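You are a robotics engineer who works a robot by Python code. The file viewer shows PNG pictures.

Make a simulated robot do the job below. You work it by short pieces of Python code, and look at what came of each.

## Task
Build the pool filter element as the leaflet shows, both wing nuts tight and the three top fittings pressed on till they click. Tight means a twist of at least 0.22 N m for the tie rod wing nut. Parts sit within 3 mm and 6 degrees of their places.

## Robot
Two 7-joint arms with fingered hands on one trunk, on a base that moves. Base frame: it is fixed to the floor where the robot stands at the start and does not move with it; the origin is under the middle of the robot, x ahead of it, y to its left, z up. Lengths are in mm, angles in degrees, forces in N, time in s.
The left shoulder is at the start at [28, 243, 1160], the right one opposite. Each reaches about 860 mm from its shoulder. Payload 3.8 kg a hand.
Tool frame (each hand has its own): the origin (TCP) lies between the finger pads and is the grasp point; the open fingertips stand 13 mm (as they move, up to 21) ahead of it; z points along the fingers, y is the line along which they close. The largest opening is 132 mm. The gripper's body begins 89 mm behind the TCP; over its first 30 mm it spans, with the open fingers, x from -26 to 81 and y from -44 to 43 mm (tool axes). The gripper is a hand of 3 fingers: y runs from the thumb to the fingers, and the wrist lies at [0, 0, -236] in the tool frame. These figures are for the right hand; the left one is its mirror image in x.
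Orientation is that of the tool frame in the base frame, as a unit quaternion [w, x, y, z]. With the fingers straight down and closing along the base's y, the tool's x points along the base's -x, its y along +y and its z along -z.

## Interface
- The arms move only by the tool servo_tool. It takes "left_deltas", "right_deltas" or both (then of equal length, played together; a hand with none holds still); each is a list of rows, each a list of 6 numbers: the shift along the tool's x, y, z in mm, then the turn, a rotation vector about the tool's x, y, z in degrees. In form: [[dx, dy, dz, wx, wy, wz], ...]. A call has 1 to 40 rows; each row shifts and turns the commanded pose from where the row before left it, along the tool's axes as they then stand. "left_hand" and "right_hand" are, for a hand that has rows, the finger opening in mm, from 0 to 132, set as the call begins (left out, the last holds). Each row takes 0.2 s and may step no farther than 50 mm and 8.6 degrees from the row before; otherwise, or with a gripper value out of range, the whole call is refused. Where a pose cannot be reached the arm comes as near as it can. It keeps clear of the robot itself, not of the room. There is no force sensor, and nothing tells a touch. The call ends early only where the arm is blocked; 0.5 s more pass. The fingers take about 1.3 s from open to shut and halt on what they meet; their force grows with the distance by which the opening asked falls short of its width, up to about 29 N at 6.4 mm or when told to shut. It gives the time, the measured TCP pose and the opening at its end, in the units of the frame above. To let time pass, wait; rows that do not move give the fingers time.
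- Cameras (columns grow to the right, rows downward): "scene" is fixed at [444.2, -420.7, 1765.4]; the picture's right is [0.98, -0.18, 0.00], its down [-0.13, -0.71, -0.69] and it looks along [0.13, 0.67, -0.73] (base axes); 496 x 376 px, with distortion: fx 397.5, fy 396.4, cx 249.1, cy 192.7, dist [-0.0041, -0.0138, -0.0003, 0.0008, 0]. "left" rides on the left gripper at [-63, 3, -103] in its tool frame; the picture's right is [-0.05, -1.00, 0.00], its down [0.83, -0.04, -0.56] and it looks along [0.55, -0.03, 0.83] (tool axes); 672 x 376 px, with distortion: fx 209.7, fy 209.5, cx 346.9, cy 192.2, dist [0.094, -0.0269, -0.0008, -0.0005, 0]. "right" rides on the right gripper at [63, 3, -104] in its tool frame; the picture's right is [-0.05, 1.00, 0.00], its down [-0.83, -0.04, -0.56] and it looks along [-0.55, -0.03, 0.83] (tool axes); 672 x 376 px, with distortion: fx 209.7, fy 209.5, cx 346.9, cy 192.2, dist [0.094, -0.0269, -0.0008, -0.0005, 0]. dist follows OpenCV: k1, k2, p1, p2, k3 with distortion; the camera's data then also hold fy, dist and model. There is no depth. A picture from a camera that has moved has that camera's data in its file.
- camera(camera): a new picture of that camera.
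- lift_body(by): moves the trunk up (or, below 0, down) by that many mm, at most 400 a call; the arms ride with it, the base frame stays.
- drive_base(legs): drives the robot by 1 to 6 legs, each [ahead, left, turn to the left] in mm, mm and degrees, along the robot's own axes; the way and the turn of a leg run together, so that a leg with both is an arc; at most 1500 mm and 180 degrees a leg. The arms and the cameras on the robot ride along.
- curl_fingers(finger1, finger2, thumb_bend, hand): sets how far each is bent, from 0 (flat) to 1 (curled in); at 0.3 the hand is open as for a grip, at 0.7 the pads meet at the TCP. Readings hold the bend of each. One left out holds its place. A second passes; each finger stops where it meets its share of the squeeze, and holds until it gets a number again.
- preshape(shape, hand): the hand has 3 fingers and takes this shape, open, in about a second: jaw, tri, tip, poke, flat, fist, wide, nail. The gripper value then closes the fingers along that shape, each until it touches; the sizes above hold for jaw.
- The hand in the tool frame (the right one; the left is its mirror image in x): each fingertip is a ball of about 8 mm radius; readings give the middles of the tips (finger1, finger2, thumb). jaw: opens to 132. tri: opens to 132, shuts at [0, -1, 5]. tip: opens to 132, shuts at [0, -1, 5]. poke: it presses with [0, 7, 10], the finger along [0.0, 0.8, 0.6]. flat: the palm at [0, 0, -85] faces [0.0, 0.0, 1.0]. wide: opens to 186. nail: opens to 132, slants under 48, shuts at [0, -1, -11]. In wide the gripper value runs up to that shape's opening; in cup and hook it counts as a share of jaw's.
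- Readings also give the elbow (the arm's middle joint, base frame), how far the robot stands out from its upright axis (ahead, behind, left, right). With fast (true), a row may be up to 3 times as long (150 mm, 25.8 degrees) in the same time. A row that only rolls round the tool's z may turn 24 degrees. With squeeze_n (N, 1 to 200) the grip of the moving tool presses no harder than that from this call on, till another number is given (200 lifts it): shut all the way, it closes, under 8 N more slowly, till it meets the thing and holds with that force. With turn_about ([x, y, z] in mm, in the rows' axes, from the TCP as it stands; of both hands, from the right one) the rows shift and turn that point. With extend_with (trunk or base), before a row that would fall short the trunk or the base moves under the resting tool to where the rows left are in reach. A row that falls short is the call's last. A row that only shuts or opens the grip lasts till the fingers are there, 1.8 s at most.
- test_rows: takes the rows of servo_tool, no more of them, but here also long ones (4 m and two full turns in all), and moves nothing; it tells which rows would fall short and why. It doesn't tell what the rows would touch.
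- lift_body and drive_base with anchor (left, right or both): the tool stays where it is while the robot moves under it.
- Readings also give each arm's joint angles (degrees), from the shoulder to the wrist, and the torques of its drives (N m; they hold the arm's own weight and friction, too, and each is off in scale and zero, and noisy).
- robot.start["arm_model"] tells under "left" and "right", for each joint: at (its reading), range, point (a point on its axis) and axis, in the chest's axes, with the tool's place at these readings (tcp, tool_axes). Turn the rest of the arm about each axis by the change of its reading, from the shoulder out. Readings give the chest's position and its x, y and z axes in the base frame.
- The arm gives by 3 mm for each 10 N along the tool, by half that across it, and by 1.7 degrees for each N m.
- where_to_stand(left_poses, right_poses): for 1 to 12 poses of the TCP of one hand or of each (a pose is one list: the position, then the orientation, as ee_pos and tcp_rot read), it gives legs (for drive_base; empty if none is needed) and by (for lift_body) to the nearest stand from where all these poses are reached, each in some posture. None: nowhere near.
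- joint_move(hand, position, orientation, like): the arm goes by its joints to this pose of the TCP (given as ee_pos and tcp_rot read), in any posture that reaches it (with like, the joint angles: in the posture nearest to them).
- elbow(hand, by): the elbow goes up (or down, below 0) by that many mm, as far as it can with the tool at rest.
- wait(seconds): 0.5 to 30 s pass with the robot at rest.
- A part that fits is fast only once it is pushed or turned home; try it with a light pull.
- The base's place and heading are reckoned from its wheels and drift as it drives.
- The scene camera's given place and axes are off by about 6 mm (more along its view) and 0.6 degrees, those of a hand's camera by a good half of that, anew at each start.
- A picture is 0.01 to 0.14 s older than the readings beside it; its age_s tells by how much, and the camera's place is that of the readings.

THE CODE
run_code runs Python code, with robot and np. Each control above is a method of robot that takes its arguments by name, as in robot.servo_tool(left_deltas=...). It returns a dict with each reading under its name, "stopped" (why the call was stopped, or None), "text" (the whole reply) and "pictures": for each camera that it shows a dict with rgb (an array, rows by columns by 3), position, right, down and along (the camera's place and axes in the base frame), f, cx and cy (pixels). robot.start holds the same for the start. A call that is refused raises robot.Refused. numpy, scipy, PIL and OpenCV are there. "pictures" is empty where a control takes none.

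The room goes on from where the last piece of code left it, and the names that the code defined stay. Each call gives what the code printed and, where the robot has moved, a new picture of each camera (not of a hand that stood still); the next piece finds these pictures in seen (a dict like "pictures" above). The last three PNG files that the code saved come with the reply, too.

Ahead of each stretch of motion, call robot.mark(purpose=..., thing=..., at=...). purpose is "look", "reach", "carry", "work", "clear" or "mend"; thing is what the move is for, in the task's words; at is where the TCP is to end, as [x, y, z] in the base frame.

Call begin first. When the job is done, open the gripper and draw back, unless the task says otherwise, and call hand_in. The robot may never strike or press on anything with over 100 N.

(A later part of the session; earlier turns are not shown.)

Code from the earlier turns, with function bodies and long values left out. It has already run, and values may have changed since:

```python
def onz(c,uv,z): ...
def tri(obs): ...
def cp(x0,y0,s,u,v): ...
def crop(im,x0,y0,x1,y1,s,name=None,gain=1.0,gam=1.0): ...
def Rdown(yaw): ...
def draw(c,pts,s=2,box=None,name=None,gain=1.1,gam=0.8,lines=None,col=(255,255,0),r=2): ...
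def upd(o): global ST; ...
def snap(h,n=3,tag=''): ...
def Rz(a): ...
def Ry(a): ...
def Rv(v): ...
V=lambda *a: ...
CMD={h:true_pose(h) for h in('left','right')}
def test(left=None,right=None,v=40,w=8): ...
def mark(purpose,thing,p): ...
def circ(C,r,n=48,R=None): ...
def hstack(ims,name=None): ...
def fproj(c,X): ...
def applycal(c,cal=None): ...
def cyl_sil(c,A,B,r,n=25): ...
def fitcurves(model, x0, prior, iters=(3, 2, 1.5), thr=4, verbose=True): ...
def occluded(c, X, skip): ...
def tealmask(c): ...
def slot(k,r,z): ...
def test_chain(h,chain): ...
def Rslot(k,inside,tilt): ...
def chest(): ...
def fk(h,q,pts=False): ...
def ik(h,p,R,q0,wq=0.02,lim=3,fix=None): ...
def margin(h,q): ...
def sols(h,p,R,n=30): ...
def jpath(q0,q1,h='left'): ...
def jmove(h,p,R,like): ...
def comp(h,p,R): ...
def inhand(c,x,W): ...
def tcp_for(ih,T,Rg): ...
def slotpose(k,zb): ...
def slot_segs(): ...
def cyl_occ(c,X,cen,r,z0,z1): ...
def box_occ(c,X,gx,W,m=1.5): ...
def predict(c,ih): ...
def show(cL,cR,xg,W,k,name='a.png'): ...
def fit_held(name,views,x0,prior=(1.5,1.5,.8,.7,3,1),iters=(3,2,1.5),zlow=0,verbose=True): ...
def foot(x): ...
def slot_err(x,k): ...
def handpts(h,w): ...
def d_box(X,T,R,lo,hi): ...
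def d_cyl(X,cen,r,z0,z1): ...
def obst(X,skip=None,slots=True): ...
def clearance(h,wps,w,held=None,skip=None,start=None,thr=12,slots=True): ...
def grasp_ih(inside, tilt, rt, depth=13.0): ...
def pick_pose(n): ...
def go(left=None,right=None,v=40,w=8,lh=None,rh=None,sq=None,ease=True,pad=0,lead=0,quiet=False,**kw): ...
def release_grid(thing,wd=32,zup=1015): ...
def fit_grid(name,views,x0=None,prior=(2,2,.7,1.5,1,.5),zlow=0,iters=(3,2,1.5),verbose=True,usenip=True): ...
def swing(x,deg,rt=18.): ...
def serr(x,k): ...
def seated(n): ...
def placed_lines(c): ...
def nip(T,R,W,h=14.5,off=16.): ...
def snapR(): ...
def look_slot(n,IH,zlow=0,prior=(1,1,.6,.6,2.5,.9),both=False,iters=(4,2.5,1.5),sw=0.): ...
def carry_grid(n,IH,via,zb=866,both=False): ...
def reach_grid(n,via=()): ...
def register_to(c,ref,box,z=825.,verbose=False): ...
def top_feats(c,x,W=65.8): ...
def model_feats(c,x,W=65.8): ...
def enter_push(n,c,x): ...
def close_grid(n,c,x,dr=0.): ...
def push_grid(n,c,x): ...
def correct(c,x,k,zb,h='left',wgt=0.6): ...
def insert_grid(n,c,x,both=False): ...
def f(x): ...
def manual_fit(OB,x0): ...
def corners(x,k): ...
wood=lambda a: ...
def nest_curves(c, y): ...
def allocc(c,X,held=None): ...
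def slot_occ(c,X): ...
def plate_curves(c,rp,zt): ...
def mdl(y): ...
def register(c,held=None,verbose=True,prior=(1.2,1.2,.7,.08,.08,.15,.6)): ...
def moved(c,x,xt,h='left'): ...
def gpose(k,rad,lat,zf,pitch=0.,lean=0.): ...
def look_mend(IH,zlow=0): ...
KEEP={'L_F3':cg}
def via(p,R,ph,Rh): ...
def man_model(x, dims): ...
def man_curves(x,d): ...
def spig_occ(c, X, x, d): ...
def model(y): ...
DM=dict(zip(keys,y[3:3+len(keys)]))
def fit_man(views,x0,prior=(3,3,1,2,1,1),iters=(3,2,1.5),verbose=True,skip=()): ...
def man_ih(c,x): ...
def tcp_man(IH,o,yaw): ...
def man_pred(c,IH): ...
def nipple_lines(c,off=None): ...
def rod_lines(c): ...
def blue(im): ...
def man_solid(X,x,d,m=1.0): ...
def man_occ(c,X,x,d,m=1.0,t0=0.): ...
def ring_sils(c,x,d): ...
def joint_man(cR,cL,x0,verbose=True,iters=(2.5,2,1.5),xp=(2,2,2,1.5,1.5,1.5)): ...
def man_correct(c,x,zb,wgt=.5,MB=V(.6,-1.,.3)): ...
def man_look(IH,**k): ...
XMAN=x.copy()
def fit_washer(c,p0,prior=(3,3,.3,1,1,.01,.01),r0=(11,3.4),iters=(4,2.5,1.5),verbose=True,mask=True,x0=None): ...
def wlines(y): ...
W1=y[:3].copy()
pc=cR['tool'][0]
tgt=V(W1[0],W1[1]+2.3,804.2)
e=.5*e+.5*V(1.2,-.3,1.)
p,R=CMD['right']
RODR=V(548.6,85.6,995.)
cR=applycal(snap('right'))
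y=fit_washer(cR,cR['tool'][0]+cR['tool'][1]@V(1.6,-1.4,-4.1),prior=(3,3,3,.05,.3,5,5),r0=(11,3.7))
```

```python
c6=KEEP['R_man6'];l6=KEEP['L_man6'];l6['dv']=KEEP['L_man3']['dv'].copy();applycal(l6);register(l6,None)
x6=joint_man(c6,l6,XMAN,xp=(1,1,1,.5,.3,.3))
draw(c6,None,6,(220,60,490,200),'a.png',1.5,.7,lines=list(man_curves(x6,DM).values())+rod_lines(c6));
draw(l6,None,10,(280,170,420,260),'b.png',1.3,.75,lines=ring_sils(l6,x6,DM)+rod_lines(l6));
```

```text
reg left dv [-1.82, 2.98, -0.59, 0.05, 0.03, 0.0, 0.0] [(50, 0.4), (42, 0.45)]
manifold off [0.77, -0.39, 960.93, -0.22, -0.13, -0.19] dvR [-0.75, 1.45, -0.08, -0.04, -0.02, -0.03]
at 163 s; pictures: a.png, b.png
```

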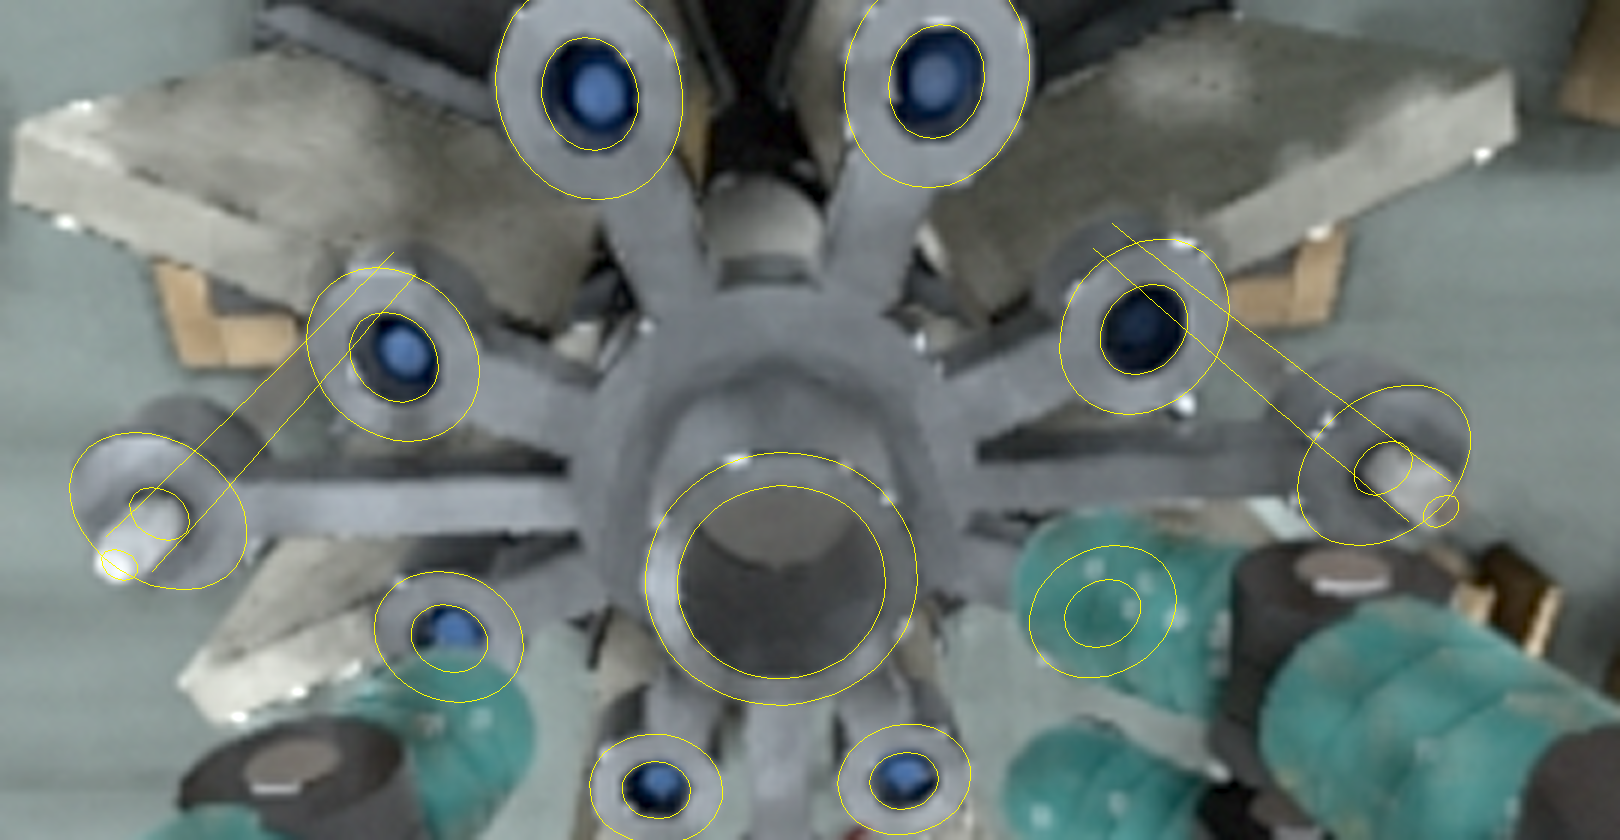

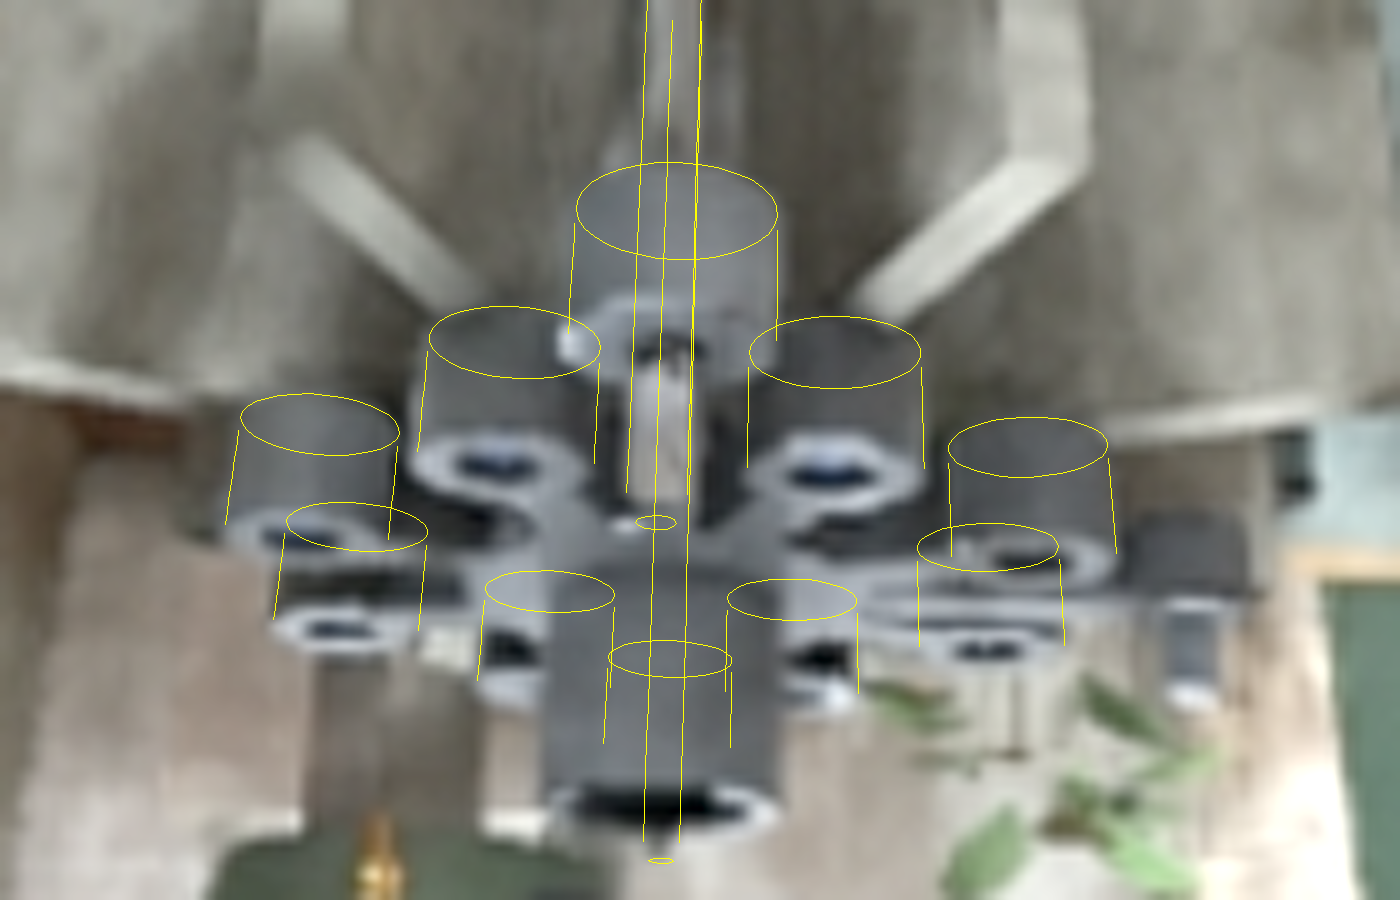

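```python
XMAN=x6.copy();XMAN[4:]=0
def reg_man(c,prior=(1.5,1.5,1.2,.12,.12,.2),iters=(3,2,1.5),extra=None,verbose=True,skip=()):
    mk=tealmask(c);cs=man_curves(XMAN,DM);c['dv']=np.zeros(6);applycal(c)
    U=fproj(c,cs['sp']);T=np.gradient(U,axis=0);N=np.c_[T[:,1],-T[:,0]];sg=1 if ((U-U.mean(0))*N).sum()>0 else -1
    kp={n:(np.ones(len(X),bool) if n in('sp','si') else ~spig_occ(c,X,XMAN,DM))&(np.ones(len(X),bool) if extra is None else ~extra(X)) for n,X in cs.items()}
    def model(y):
        c['dv']=y.copy();applycal(c)
        return [(c,X,dict(mask=mk,keep=kp[n],tang=.8,thr=3,sign=(sg if n[0]=='h' or n=='si' else 0))) for n,X in cs.items() if n[0]!='q' and n not in skip]
    y=fitcurves(model,np.zeros(6),prior,iters=iters,verbose=False);model(y)
    if verbose: print('reg_man',c['name'],np.round(y,2).tolist())
    return y
c5=KEEP['R_man5'];reg_man(c5);reg_man(c6)
for nm,u5,u6 in (('R',(47,770),(116,565)),('L',(1495,717),(1443,511))):
    for z in (993,994,995,996): print(nm,z,np.round(onz(c5,cp(200,30,5,*u5),z),2).tolist(),np.round(onz(c6,cp(220,60,6,*u6),z),2).tolist())
cs=man_curves(XMAN,DM);print(cs['r0'][:-1].mean(0),cs['r1'][:-1].mean(0))
def fit_washer2(c,p0,prior=(2,2,2,4,4),t=3.,ro=11.,ri=3.6,iters=(3,2,1.5),tilt=(0,0),verbose=True,hole=True):
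    mk=tealmask(c);X=circ(p0,10,33);U=fproj(c,X);T=np.gradient(U,axis=0);N=np.c_[T[:,1],-T[:,0]];sg=1 if ((U-U.mean(0))*N).sum()>0 else -1
    d=c['position']-p0;d[2]=0;d/=np.linalg.norm(d);ph=(circ(V(0,0,0),1,65)@d);ph2=(circ(V(0,0,0),1,25)@d)
    def model(y):
        R=Rv(V(y[3],y[4],0));b=y[:3]-R[:,2]*t
        o=[(c,circ(y[:3],ro,65,R),dict(mask=mk,tang=.7,thr=8,sign=-sg,keep=ph<0)),(c,circ(b,ro,65,R),dict(mask=mk,tang=.7,thr=8,sign=-sg,keep=ph>0.1))]
        if hole: o+=[(c,circ(y[:3],ri,25,R),dict(mask=mk,tang=.4,thr=8,sign=sg,keep=ph2>0.2))]
        return o
    return fitcurves(model,np.r_[p0,tilt],prior,iters=iters,verbose=verbose)
def wl2(y,t=3.):
    R=Rv(V(y[3],y[4],0));return [circ(y[:3],11,65,R),circ(y[:3],3.6,25,R),circ(y[:3]-R[:,2]*t,11,65,R),circ(y[:3]-R[:,2]*t,3.6,25,R)]
ims=[]
for k in ('R_w1c','R_w1e'):
    c=KEEP[k];y=fit_washer2(c,c['tool'][0]+c['tool'][1]@V(1.,-1.4,-4.),t=2.5,prior=(2,2,1,2,2));print((y[:3]-c['tool'][0])@c['tool'][1])
    ims.append(draw(c,None,14,(322,160,372,210),None,1.1,1,lines=wl2(y,2.5),col=(255,0,0)))
hstack(ims,'a.png')
```

```text
reg_man right [-0.43, 1.11, 1.34, 0.04, -0.05, 0.12]
reg_man right [-0.75, 1.31, 0.2, 0.04, 0.04, -0.01]
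R 993 [548.77, 84.08, 993.0] [549.5, 84.96, 993.0]
R 994 [548.17, 84.8, 994.0] [549.07, 85.48, 994.0]
R 995 [547.57, 85.51, 995.0] [548.64, 85.99, 995.0]
R 996 [546.98, 86.22, 996.0] [548.21, 86.51, 996.0]
L 993 [547.54, 247.17, 993.0] [547.39, 246.08, 993.0]
L 994 [546.96, 246.33, 994.0] [546.97, 245.5, 994.0]
L 995 [546.37, 245.5, 995.0] [546.56, 244.92, 995.0]
L 996 [545.78, 244.66, 996.0] [546.15, 244.33, 996.0]
[547.6 245.4 977.6] [549.1  84.9 977.6]
[668.06, -239.0, 812.38, 0.96, 2.63] +- [0.38, 0.1, 0.61, 1.34, 1.14] [(0, 33, -0.04, 0.1), (1, 28, -0.25, 0.32), (2, 10, 1.03, 1.03)]
[-0.8 -1.9 -3. ]
[664.68, -237.64, 841.87, 0.29, 0.06] +- [0.45, 0.15, 0.8, 1.82, 1.25] [(0, 10, 0.02, 0.08), (1, 17, -0.03, 0.11), (2, 11, -0.0, 0.14)]
[ 1.7 -1.2 -3.7]
at 163 s; pictures: a.png
```

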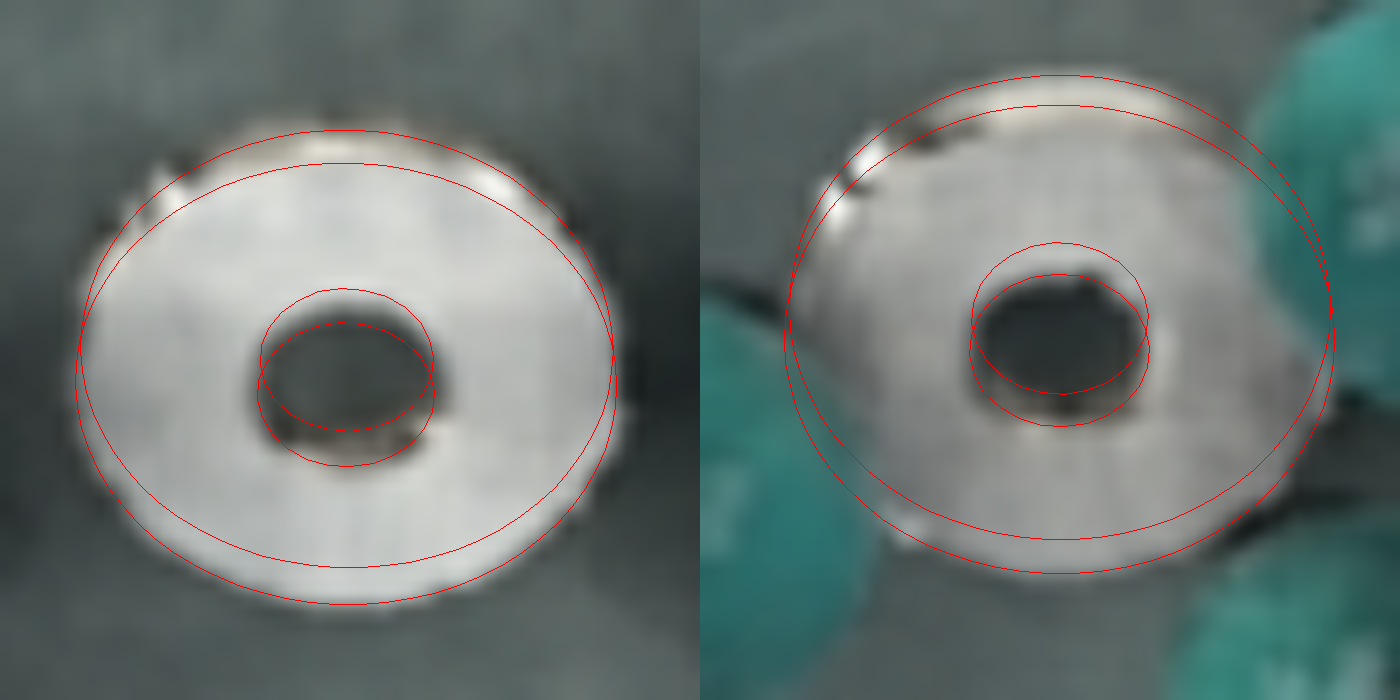

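```python
ROD={'right':V(548.8,85.2,994.3),'left':V(546.9,245.5,994.3)};ZR=XMAN[2]+DM['zr']
ihw=V(1.5,-1.2,-3.8);R0_=Rdown(0)
ph=ROD['right']+V(0,0,5+2.6)-R0_@ihw;e=V(1.0,-.8,0)
p,R=CMD['right']
go(right=[(V(p[0],p[1],880),R,35),(V(570,10,1025),R,50),(V(ph[0],ph[1],1015)-e,R,12),(ph-e,R)],v=42)
def wash_look(h,ihw,tag=None):
    c=applycal(snap(h));pw=c['tool'][0]+c['tool'][1]@ihw
    reg_man(c,extra=lambda X:np.linalg.norm(fproj(c,X)-fproj(c,pw),axis=1)<24)
    pc,Rc=c['tool'];pc=pc+c['dv'][:3];Rc=Rv(c['dv'][3:])@Rc
    y=fit_washer2(c,pc+Rc@ihw,t=2.5,prior=(1,1,.4,3,3),hole=False,iters=(2,1.5),verbose=False)
    print('in hand',np.round((y[:3]-pc)@Rc,2),'tilt',np.round(y[3:],1),'washer top - rod tip',np.round(y[:3]-ROD[h],2))
    u=fproj(c,y[:3]);b=(int(u[0])-35,int(u[1])-45,int(u[0])+35,int(u[1])+25);t=ROD[h]
    L=wl2(y,2.5)+cyl_sil(c,V(t[0],t[1],ZR),V(t[0],t[1],992),3,5)+[circ(t,2,13),man_curves(XMAN,DM)['r1' if h=='right' else 'r0']]
    hstack([draw(c,None,11,b,None,1.2,.8,lines=L,col=(255,0,0)),crop(c['rgb'],*b,11,None,1.2,.8)],'a.png')
    if tag: KEEP[tag]=c
    return c,y
c,y=wash_look('right',ihw,'R_w1f')
```

```text
right t=166.2 at [551.3  86.7 997.6] err [ 2.  -0.5 -0.5] rot [-0.16, -0.02, 0.37] read- [-0.2  0.4  1.2] w 11.2 tips [[12.0, 13.4, -10.3], [-12.0, 11.2, -11.5], [-0.5, -16.8, -11.9]]
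    j [99.7, 50.4, -66.9, 117.7, 98.4, -93.7, -0.7] tq [12.83, 4.74, 6.4, -1.01, 0.12, -0.1, -0.02] chest [ 179.1  154.6 1163.7]
reg_man right [-1.22, 0.42, 1.85, -0.08, 0.08, -0.25]
in hand [ 2.  -0.9 -3.8] tilt [-0.2 -0.4] washer top - rod tip [-0.7  1.1  8.9]
at 166 s; pictures: scene, right, a.png
```

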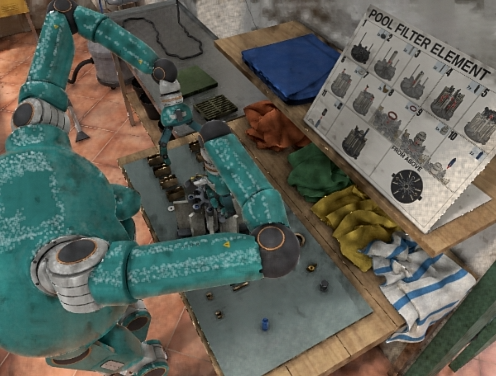

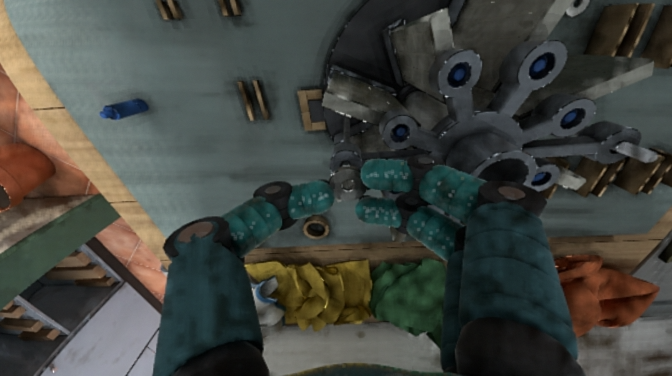

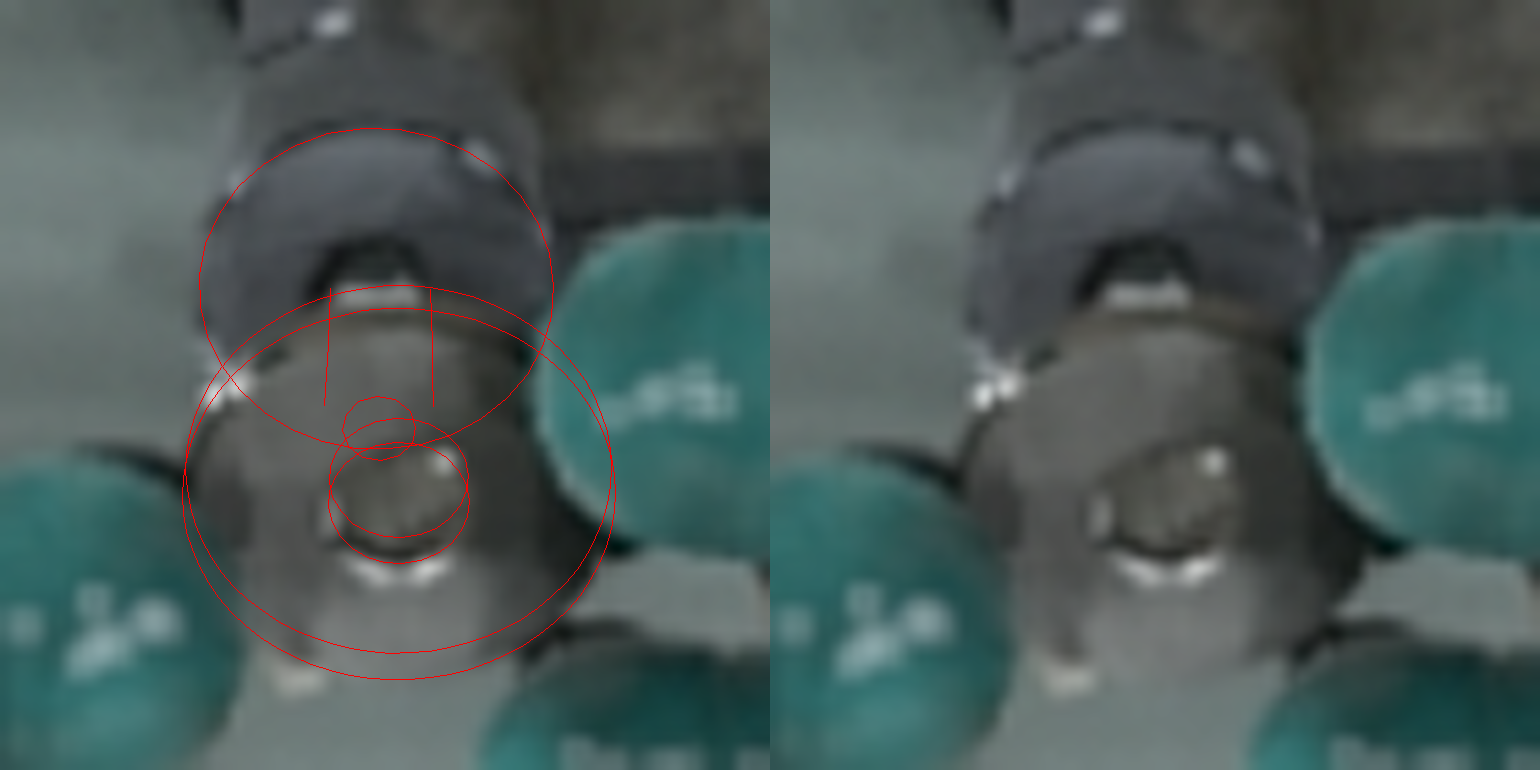

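```python
p,R=CMD['right']
go(right=[(p+V(.4,-.8,-4),R,1.5),(p+V(.4,-.8,-10.5),R)],v=4)
c,y=wash_look('right',ihw,'R_w1g')
```

```text
right t=167.2 at [550.9  86.6 987.7] err [1.2 0.2 0.1] rot [-0.18, -0.07, 0.27] read- [-0.8 -1.9  2. ] w 11.6 tips [[12.0, 13.4, -10.3], [-13.0, 9.7, -12.1], [-0.5, -16.8, -11.9]]
    j [98.6, 50.4, -67.5, 118.1, 97.0, -92.9, -0.8] tq [12.46, 4.31, 6.39, -0.99, 0.0, -0.11, 0.05] chest [ 179.1  154.7 1163.7]
reg_man right [-0.36, -0.16, 1.19, 0.0, 0.04, -0.05]
in hand [ 1.8 -1.6 -3.8] tilt [-0.3 -0.6] washer top - rod tip [-0.1 -0.3 -1.6]
at 167 s; pictures: scene, right, a.png
```

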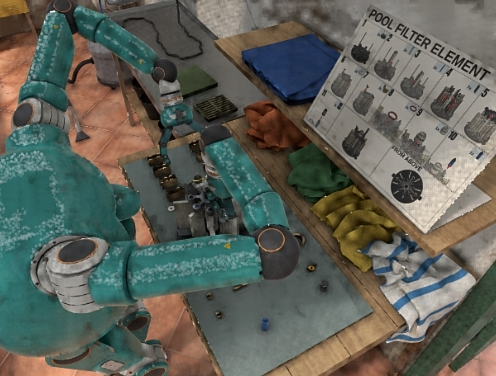

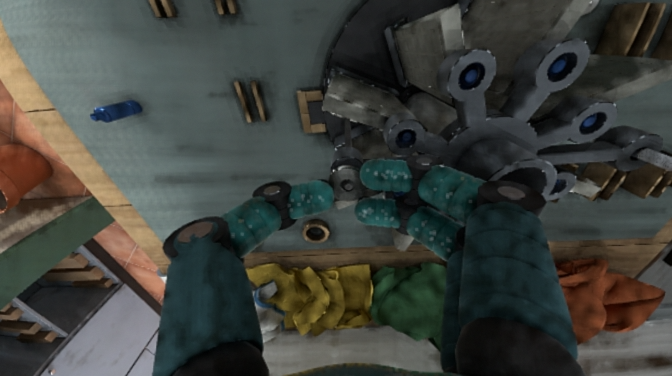

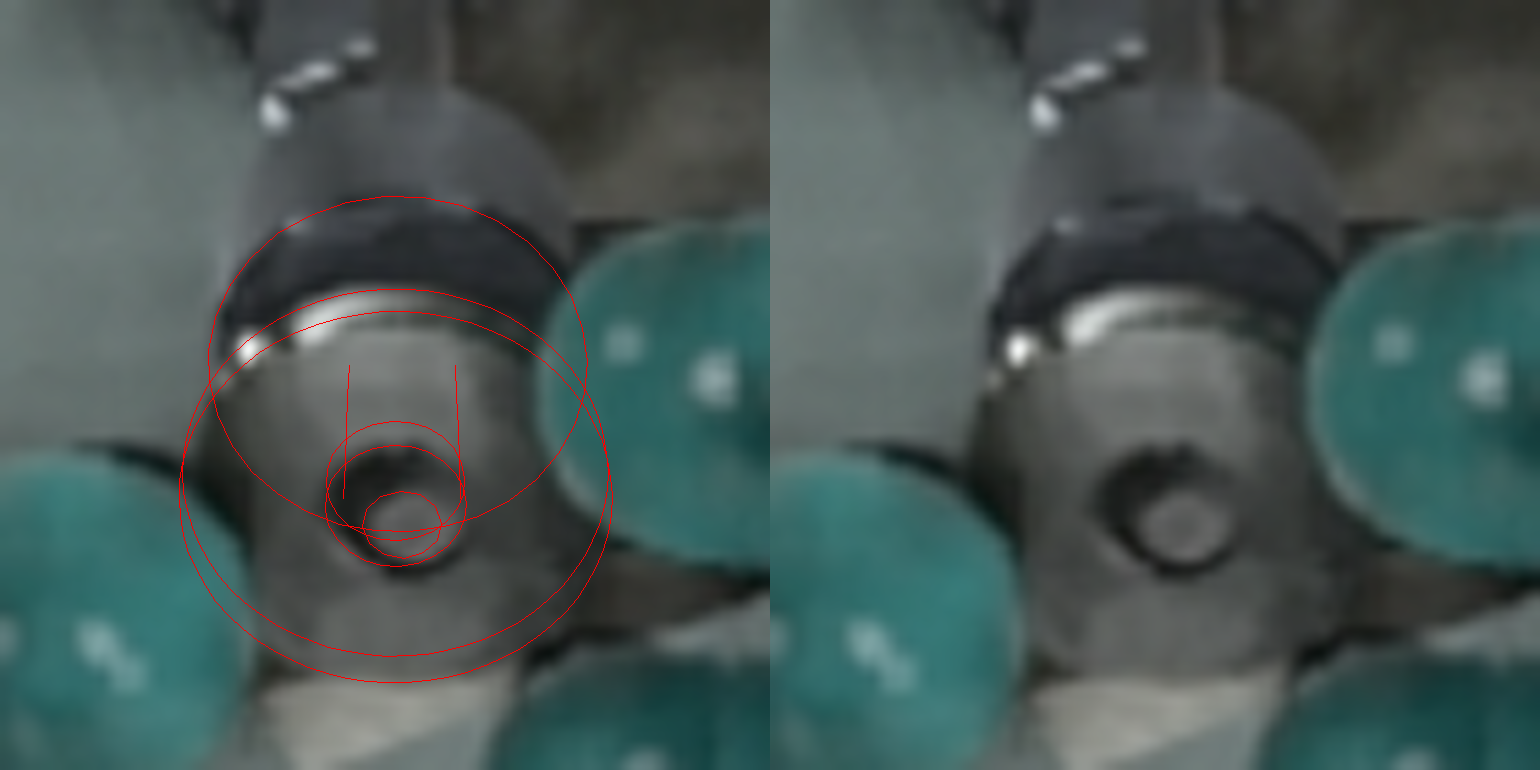

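```python
p,R=CMD['right']
go(right=[(p+V(0,.2,-10.8),R)],v=6,quiet=True)
p,R=CMD['right'];mark('clear','washer',(p[0],p[1],1015))
go(right=[(V(p[0],p[1],1015),R)],rh=34,sq=22,lead=3,v=20)
c=applycal(snap('right'));KEEP['R_w1h']=c;reg_man(c)
u=fproj(c,V(*ROD['right'][:2],ZR));b=(int(u[0])-35,int(u[1])-35,int(u[0])+35,int(u[1])+35)
hstack([draw(c,None,11,b,None,1.2,.8,lines=wl2(np.r_[ROD['right'][:2],ZR+2.6,0,0],2.6),col=(255,0,0)),crop(c['rgb'],*b,11,None,1.2,.8)],'a.png')
ims=[]
for k in ('R_man0','R_man1','R_w1c','R_w1e'):
    v=KEEP[k];u=fproj(v,V(735.2,-82.7,820));b=(int(u[0])-55,int(u[1])-35,int(u[0])+55,int(u[1])+35);print(k,b)
    ims.append(crop(v['rgb'],*b,7,None,1.8,.7))
hstack(ims[:2],'b.png');hstack(ims[2:],'c.png')
```

```text
right t=170.5 at [ 551.5   85.  1014.8] err [ 1.8 -1.6 -0.2] rot [-0.06, -0.08, 0.23] read- [0.5 0.6 0.6] w 33.6 tips [[12.1, 25.1, -11.2], [-11.8, 25.0, -10.2], [0.5, -27.8, -11.9]]
    j [100.9, 50.9, -65.2, 117.1, 100.4, -95.1, -1.2] tq [13.39, 4.16, 6.75, -1.97, 0.12, -0.24, 0.01] chest [ 179.   154.8 1163.7]
reg_man right [-0.48, 0.91, 1.6, 0.01, 0.06, -0.02]
R_man0 (51, 83, 161, 153)
R_man1 (79, 155, 189, 225)
R_w1c (538, 233, 648, 303)
R_w1e (499, 203, 609, 273)
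at 171 s; pictures: scene, right, a.png, b.png, c.png
```

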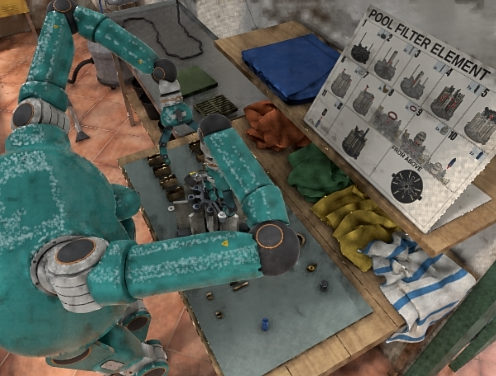

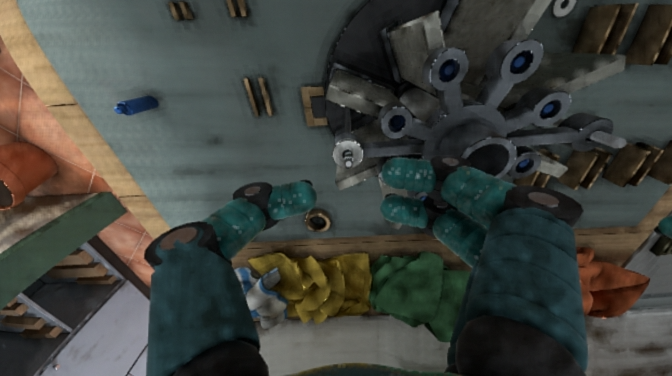

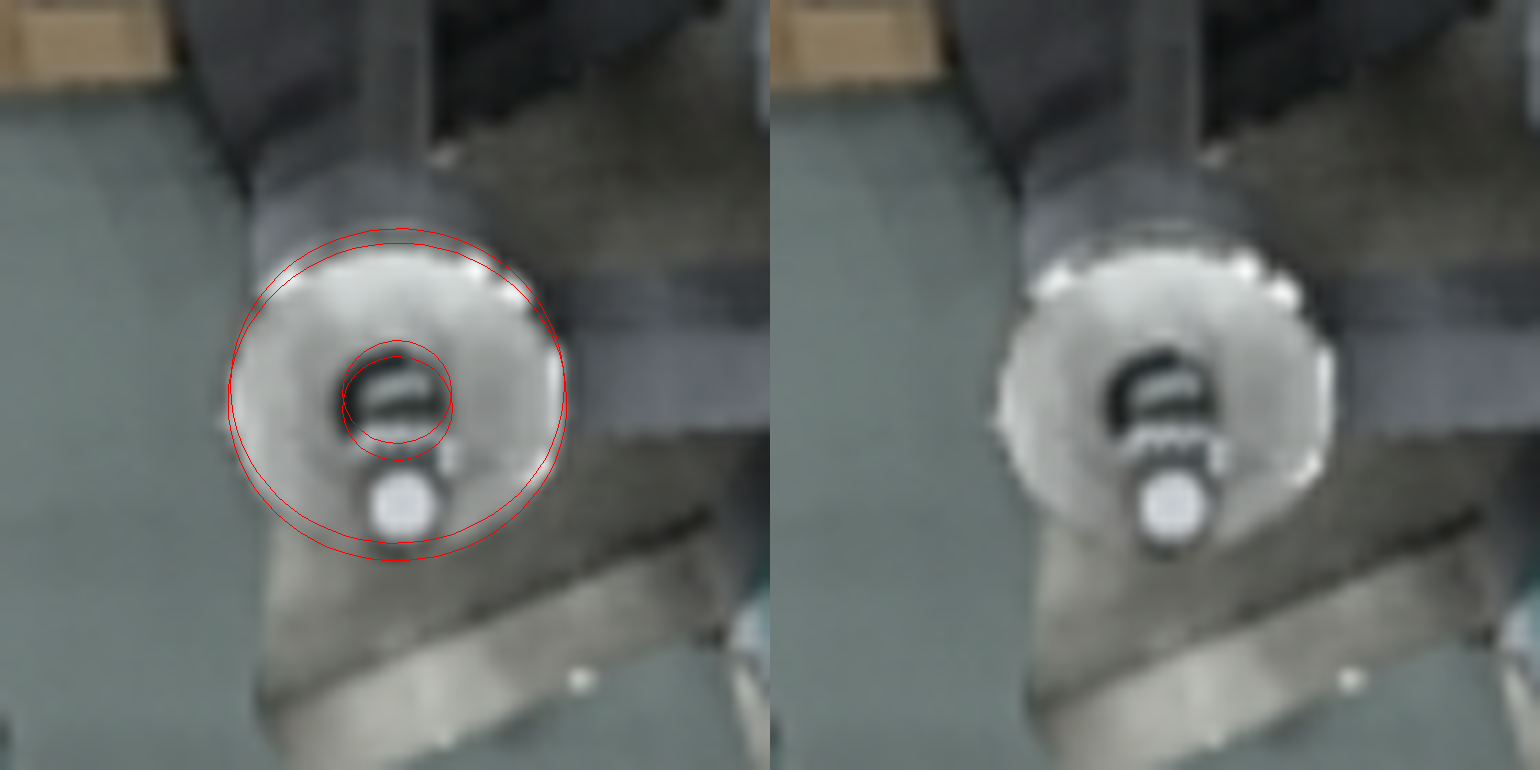

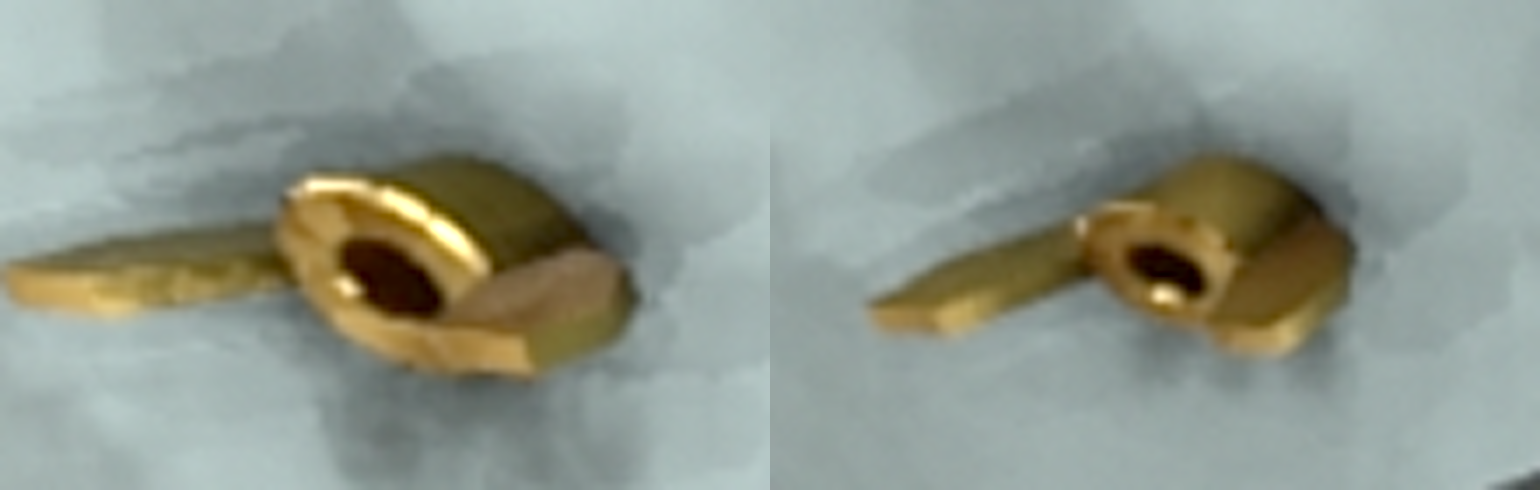

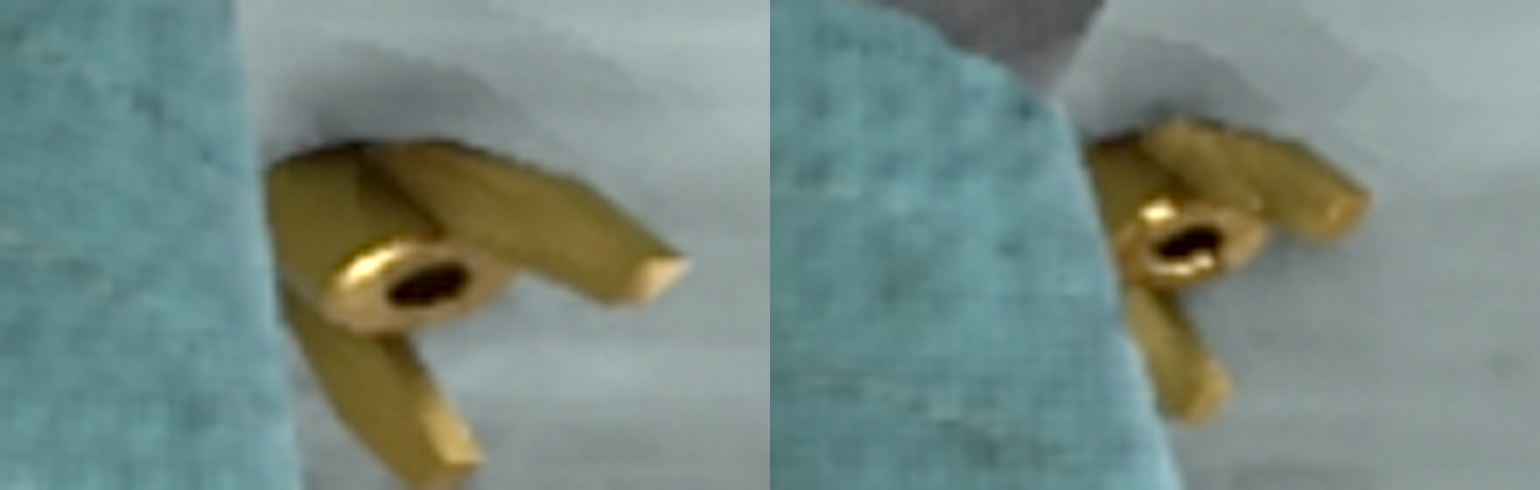

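```python
O={'R_man0':(51,83),'R_man1':(79,155),'R_w1c':(538,233),'R_w1e':(499,203)}
def T_(d): 
    X,r=tri([(KEEP[k],cp(*O[k],7,*u)) for k,u in d.items()]);return X,r
hub,r_=T_({'R_man0':(390,275),'R_man1':(395,268),'R_w1c':(428,284),'R_w1e':(418,243)});print(hub,r_)
for nm,d in dict(far_out={'R_man0':(8,285),'R_man1':(103,315),'R_w1c':(462,472),'R_w1e':(440,415)},far_in={'R_man0':(110,300),'R_man1':(172,322),'R_w1c':(430,410),'R_w1e':(425,365)},
   near_out={'R_man0':(530,357),'R_man1':(500,342),'R_w1c':(678,263),'R_w1e':(590,195)},near_in={'R_man0':(410,350),'R_man1':(440,335),'R_w1c':(640,292),'R_w1e':(560,228)}).items():
    X,r=T_(d);print(nm,X-hub,r)
def nut_lines(p,yaw,R=None,D=None):
    D=D or DN;R=Rz(yaw) if R is None else R;L=[circ(p+R@V(0,0,D['h']),D['r'],33,R),circ(p+R@V(0,0,D['h']),D['rh'],21,R),circ(p,D['r'],33,R)]
    for s in (1,-1):
        for t in (1,-1):
            P=np.array([[s*a,t*D['t']/2,z] for a,z in D['w']]);L.append(p+P@R.T)
    return L
DN=dict(h=13,r=8.5,rh=3.3,t=3.5,w=[(8,2),(13,5),(19,15),(21,25),(14,25),(7,13)])
NUT1=V(hub[0],hub[1],809.)
ims=[]
for k in O:
    b=O[k]+(O[k][0]+110,O[k][1]+70);ims.append(draw(KEEP[k],None,7,b,None,1.8,.7,lines=nut_lines(NUT1,0),col=(255,0,0)))
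hstack(ims[:2],'b.png');hstack(ims[2:],'c.png')
```

```text
[733.7 -82.3 822.3] [0.8, 1.1, 2.6, 1.6]
far_out [13.7 -0.6 11.3] [2.7, 1.5, 1.0, 1.6]
far_in [14.3  3.1  5.3] [2.7, 2.2, 0.2, 2.6]
near_out [-16.6   0.2  10. ] [1.6, 0.5, 3.2, 2.2]
near_in [-11.1   0.6   9.8] [4.6, 1.3, 1.9, 3.1]
at 171 s; pictures: b.png, c.png
```

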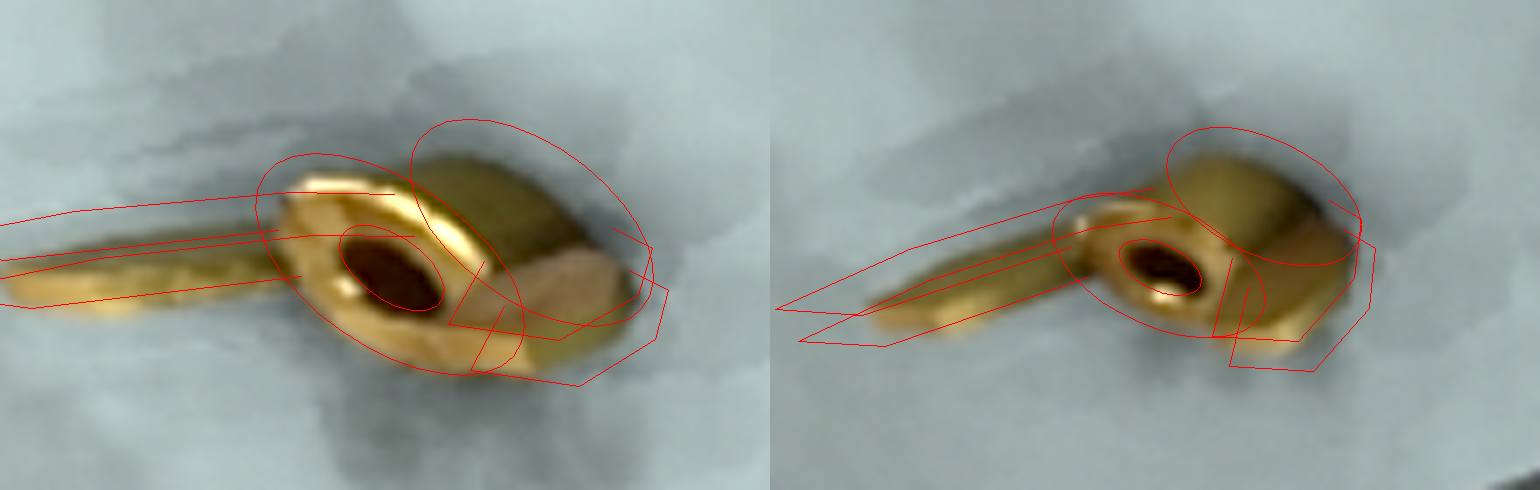

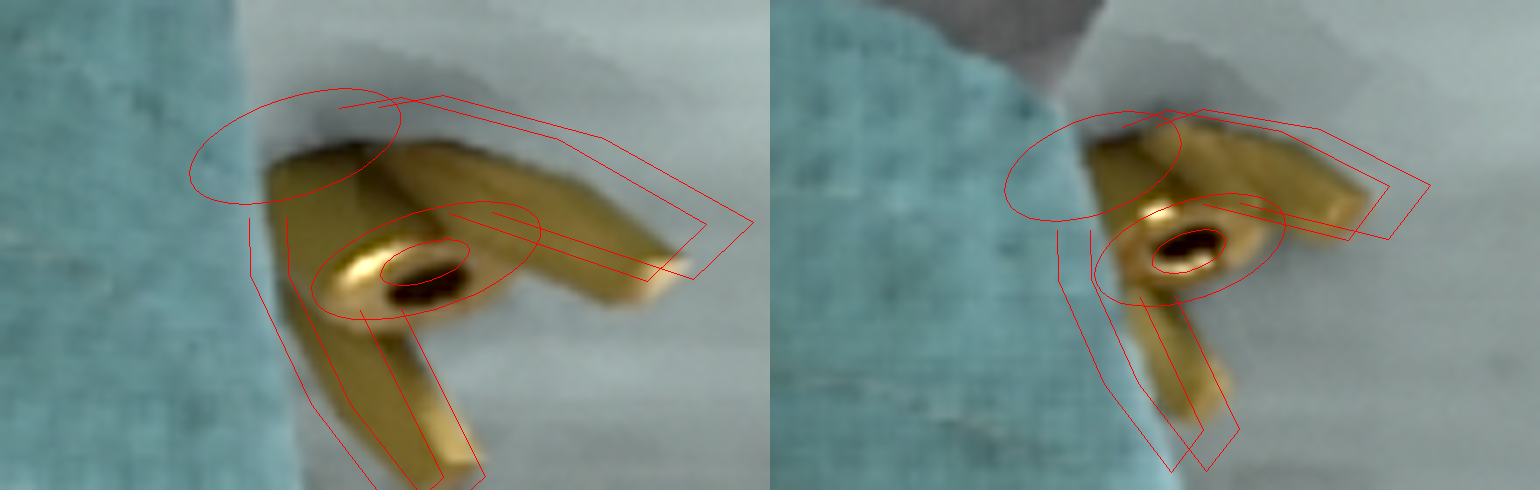

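```python
DN=dict(h=11.5,r=7.,rh=3.,t=2.8,w=[(6.5,2),(11,4),(15.5,13),(16.5,22),(11,22),(6,11.5)])
NUT1=V(734.5,-82.5,809.)
p,R=CMD['right'];mark('reach','tie rod wing nut',NUT1+V(0,0,15))
WR=[(V(590,10,1020),Rdown(0),40),(V(720,-80,915),Rdown(0),25),(V(NUT1[0]-1,NUT1[1]-2,885),Rdown(0))]
clearance('right',WR,34,thr=30)
go(right=WR,v=45)
upd(robot.preshape(shape='jaw',hand='right'))
KEEP['R_n1a']=applycal(snap('right'))
W2=V(469.1,316.8,811.6);WL=[(V(500,328,985),Rz(89)@Ry(12)@Rdown(0),30),(V(W2[0],W2[1],895),Rdown(90))]
b=clearance('left',WL,110,thr=30);b=clearance('left',[(V(W2[0],W2[1],894),Rdown(90))],132,start=WL[-1],thr=30)
b=clearance('left',[(V(W2[0],W2[1],822),Rdown(90))],40,start=WL[-1],thr=30)
o=test(left=WL+[(V(W2[0],W2[1],805),Rdown(90))])
assert 'every row' in o['text']
mark('reach','washer',W2-V(0,0,4))
go(left=WL,v=40)
o=upd(robot.preshape(shape='nail',hand='left'))
cL=applycal(snap('left'));KEEP['L_w2a']=cL
y=fit_washer2(cL,W2,t=2.6,prior=(3,3,.3,.01,.01),iters=(4,2.5,1.5))
```

```text
clear: {'hand-rodR': 7.7, 'hand-shelf': 19.5, 'hand-N3': 27.0, 'hand-F3': 27.3}
right t=172.7 at [734.  -84.9 884.3] err [ 0.5 -0.4 -0.7] rot [-0.2, 0.04, 0.31] read- [1.  1.3 0. ] w 33.6 tips [[12.1, 25.1, -11.2], [-11.8, 25.0, -10.2], [0.5, -27.8, -11.9]]
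    j [84.4, 55.9, -69.5, 79.4, 87.1, -85.1, -48.9] tq [14.65, 7.61, 6.75, -0.08, -0.04, -0.1, 0.06] chest [ 178.9  156.2 1164.1]
clear: {}
clear: {}
clear: {'hand-holdN1': 19.5}
8 rows: every row is in reach
left fingertips at the last pose, as now bent (base frame): [[287.0, 436.0, 799.0], [295.0, 414.0, 799.0], [412.0, 464.0, 801.0]]
left t=175.3 at [467.6 317.7 895.6] err [-1.5  0.9  0.6] rot [0.06, -0.15, -0.2] read- [ 0.3 -0.2  0.3] w 109.5 tips [[-12.0, 63.5, 3.9], [12.1, 61.6, 5.6], [0.2, -64.3, 4.0]]
    j [127.9, 59.7, -125.7, 140.9, -93.9, 48.0, 97.8] tq [10.74, 1.93, 2.93, 0.27, -0.08, 0.03, 0.03] chest [ 177.4  156.4 1165.1]
[469.09, 315.17, 811.51, 0.0, -0.0] +- [0.14, 0.17, 0.3, 0.01, 0.01] [(0, 33, -0.25, 0.27), (1, 30, -0.58, 0.58), (2, 10, 0.05, 0.08)]
at 176 s; pictures: scene, right, left
```

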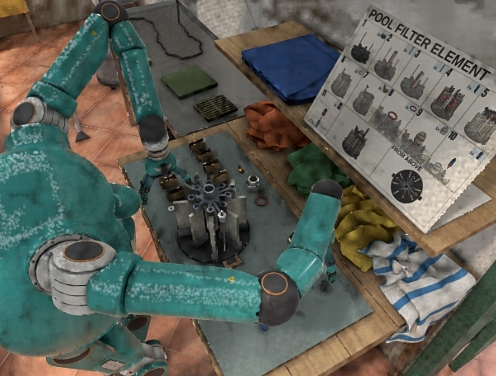

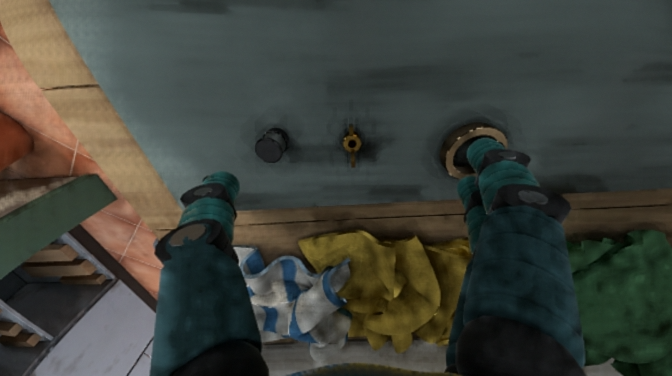

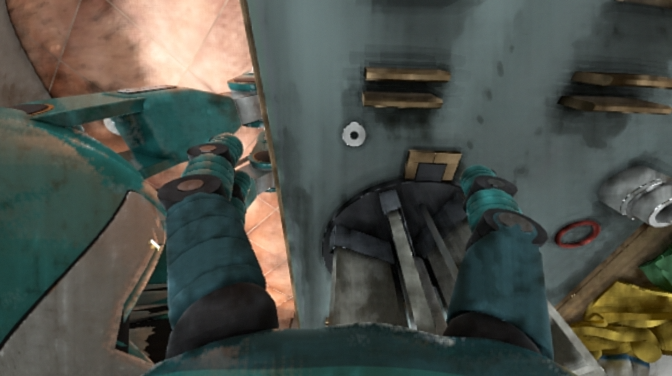

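```python
W2=y[:3].copy();R9=Rdown(90);e=V(-1,.8,.8)
tg=W2-R9@V(0,-1,0)
go(left=[(V(tg[0],tg[1],826)-e,R9)],lh=32,v=22,pad=3)
cL=applycal(snap('left'));KEEP['L_w2b']=cL
y=fit_washer2(cL,W2,t=2.6,prior=(3,3,1.5,.01,.01),iters=(4,2.5,1.5));print((y[:3]-cL['tool'][0])@cL['tool'][1])
draw(cL,None,8,(270,120,440,240),'a.png',1.2,.8,lines=wl2(y,2.6),col=(255,0,0));
```

```text
left t=178.3 at [467.2 314.5 826.3] err [-1.9  0.1  1.1] rot [-0.0, -0.16, -0.14] read- [ 1.1  0.2 -1.1] w 34.0 tips [[-11.8, 23.8, -11.3], [12.3, 23.9, -11.1], [-1.2, -28.0, -11.1]]
    j [117.1, 52.3, -127.9, 136.5, -109.1, 45.1, 107.8] tq [12.21, 3.4, 2.74, 1.24, 0.05, 0.02, 0.03] chest [ 177.7  156.5 1164.6]
[468.65, 313.62, 809.93, 0.0, -0.0] +- [0.11, 0.38, 0.72, 0.01, 0.01] [(0, 33, -0.03, 0.09), (1, 28, -0.26, 0.32), (2, 10, 0.45, 0.45)]
[ 0.9 -1.4 16.4]
at 178 s; pictures: scene, left, a.png
```

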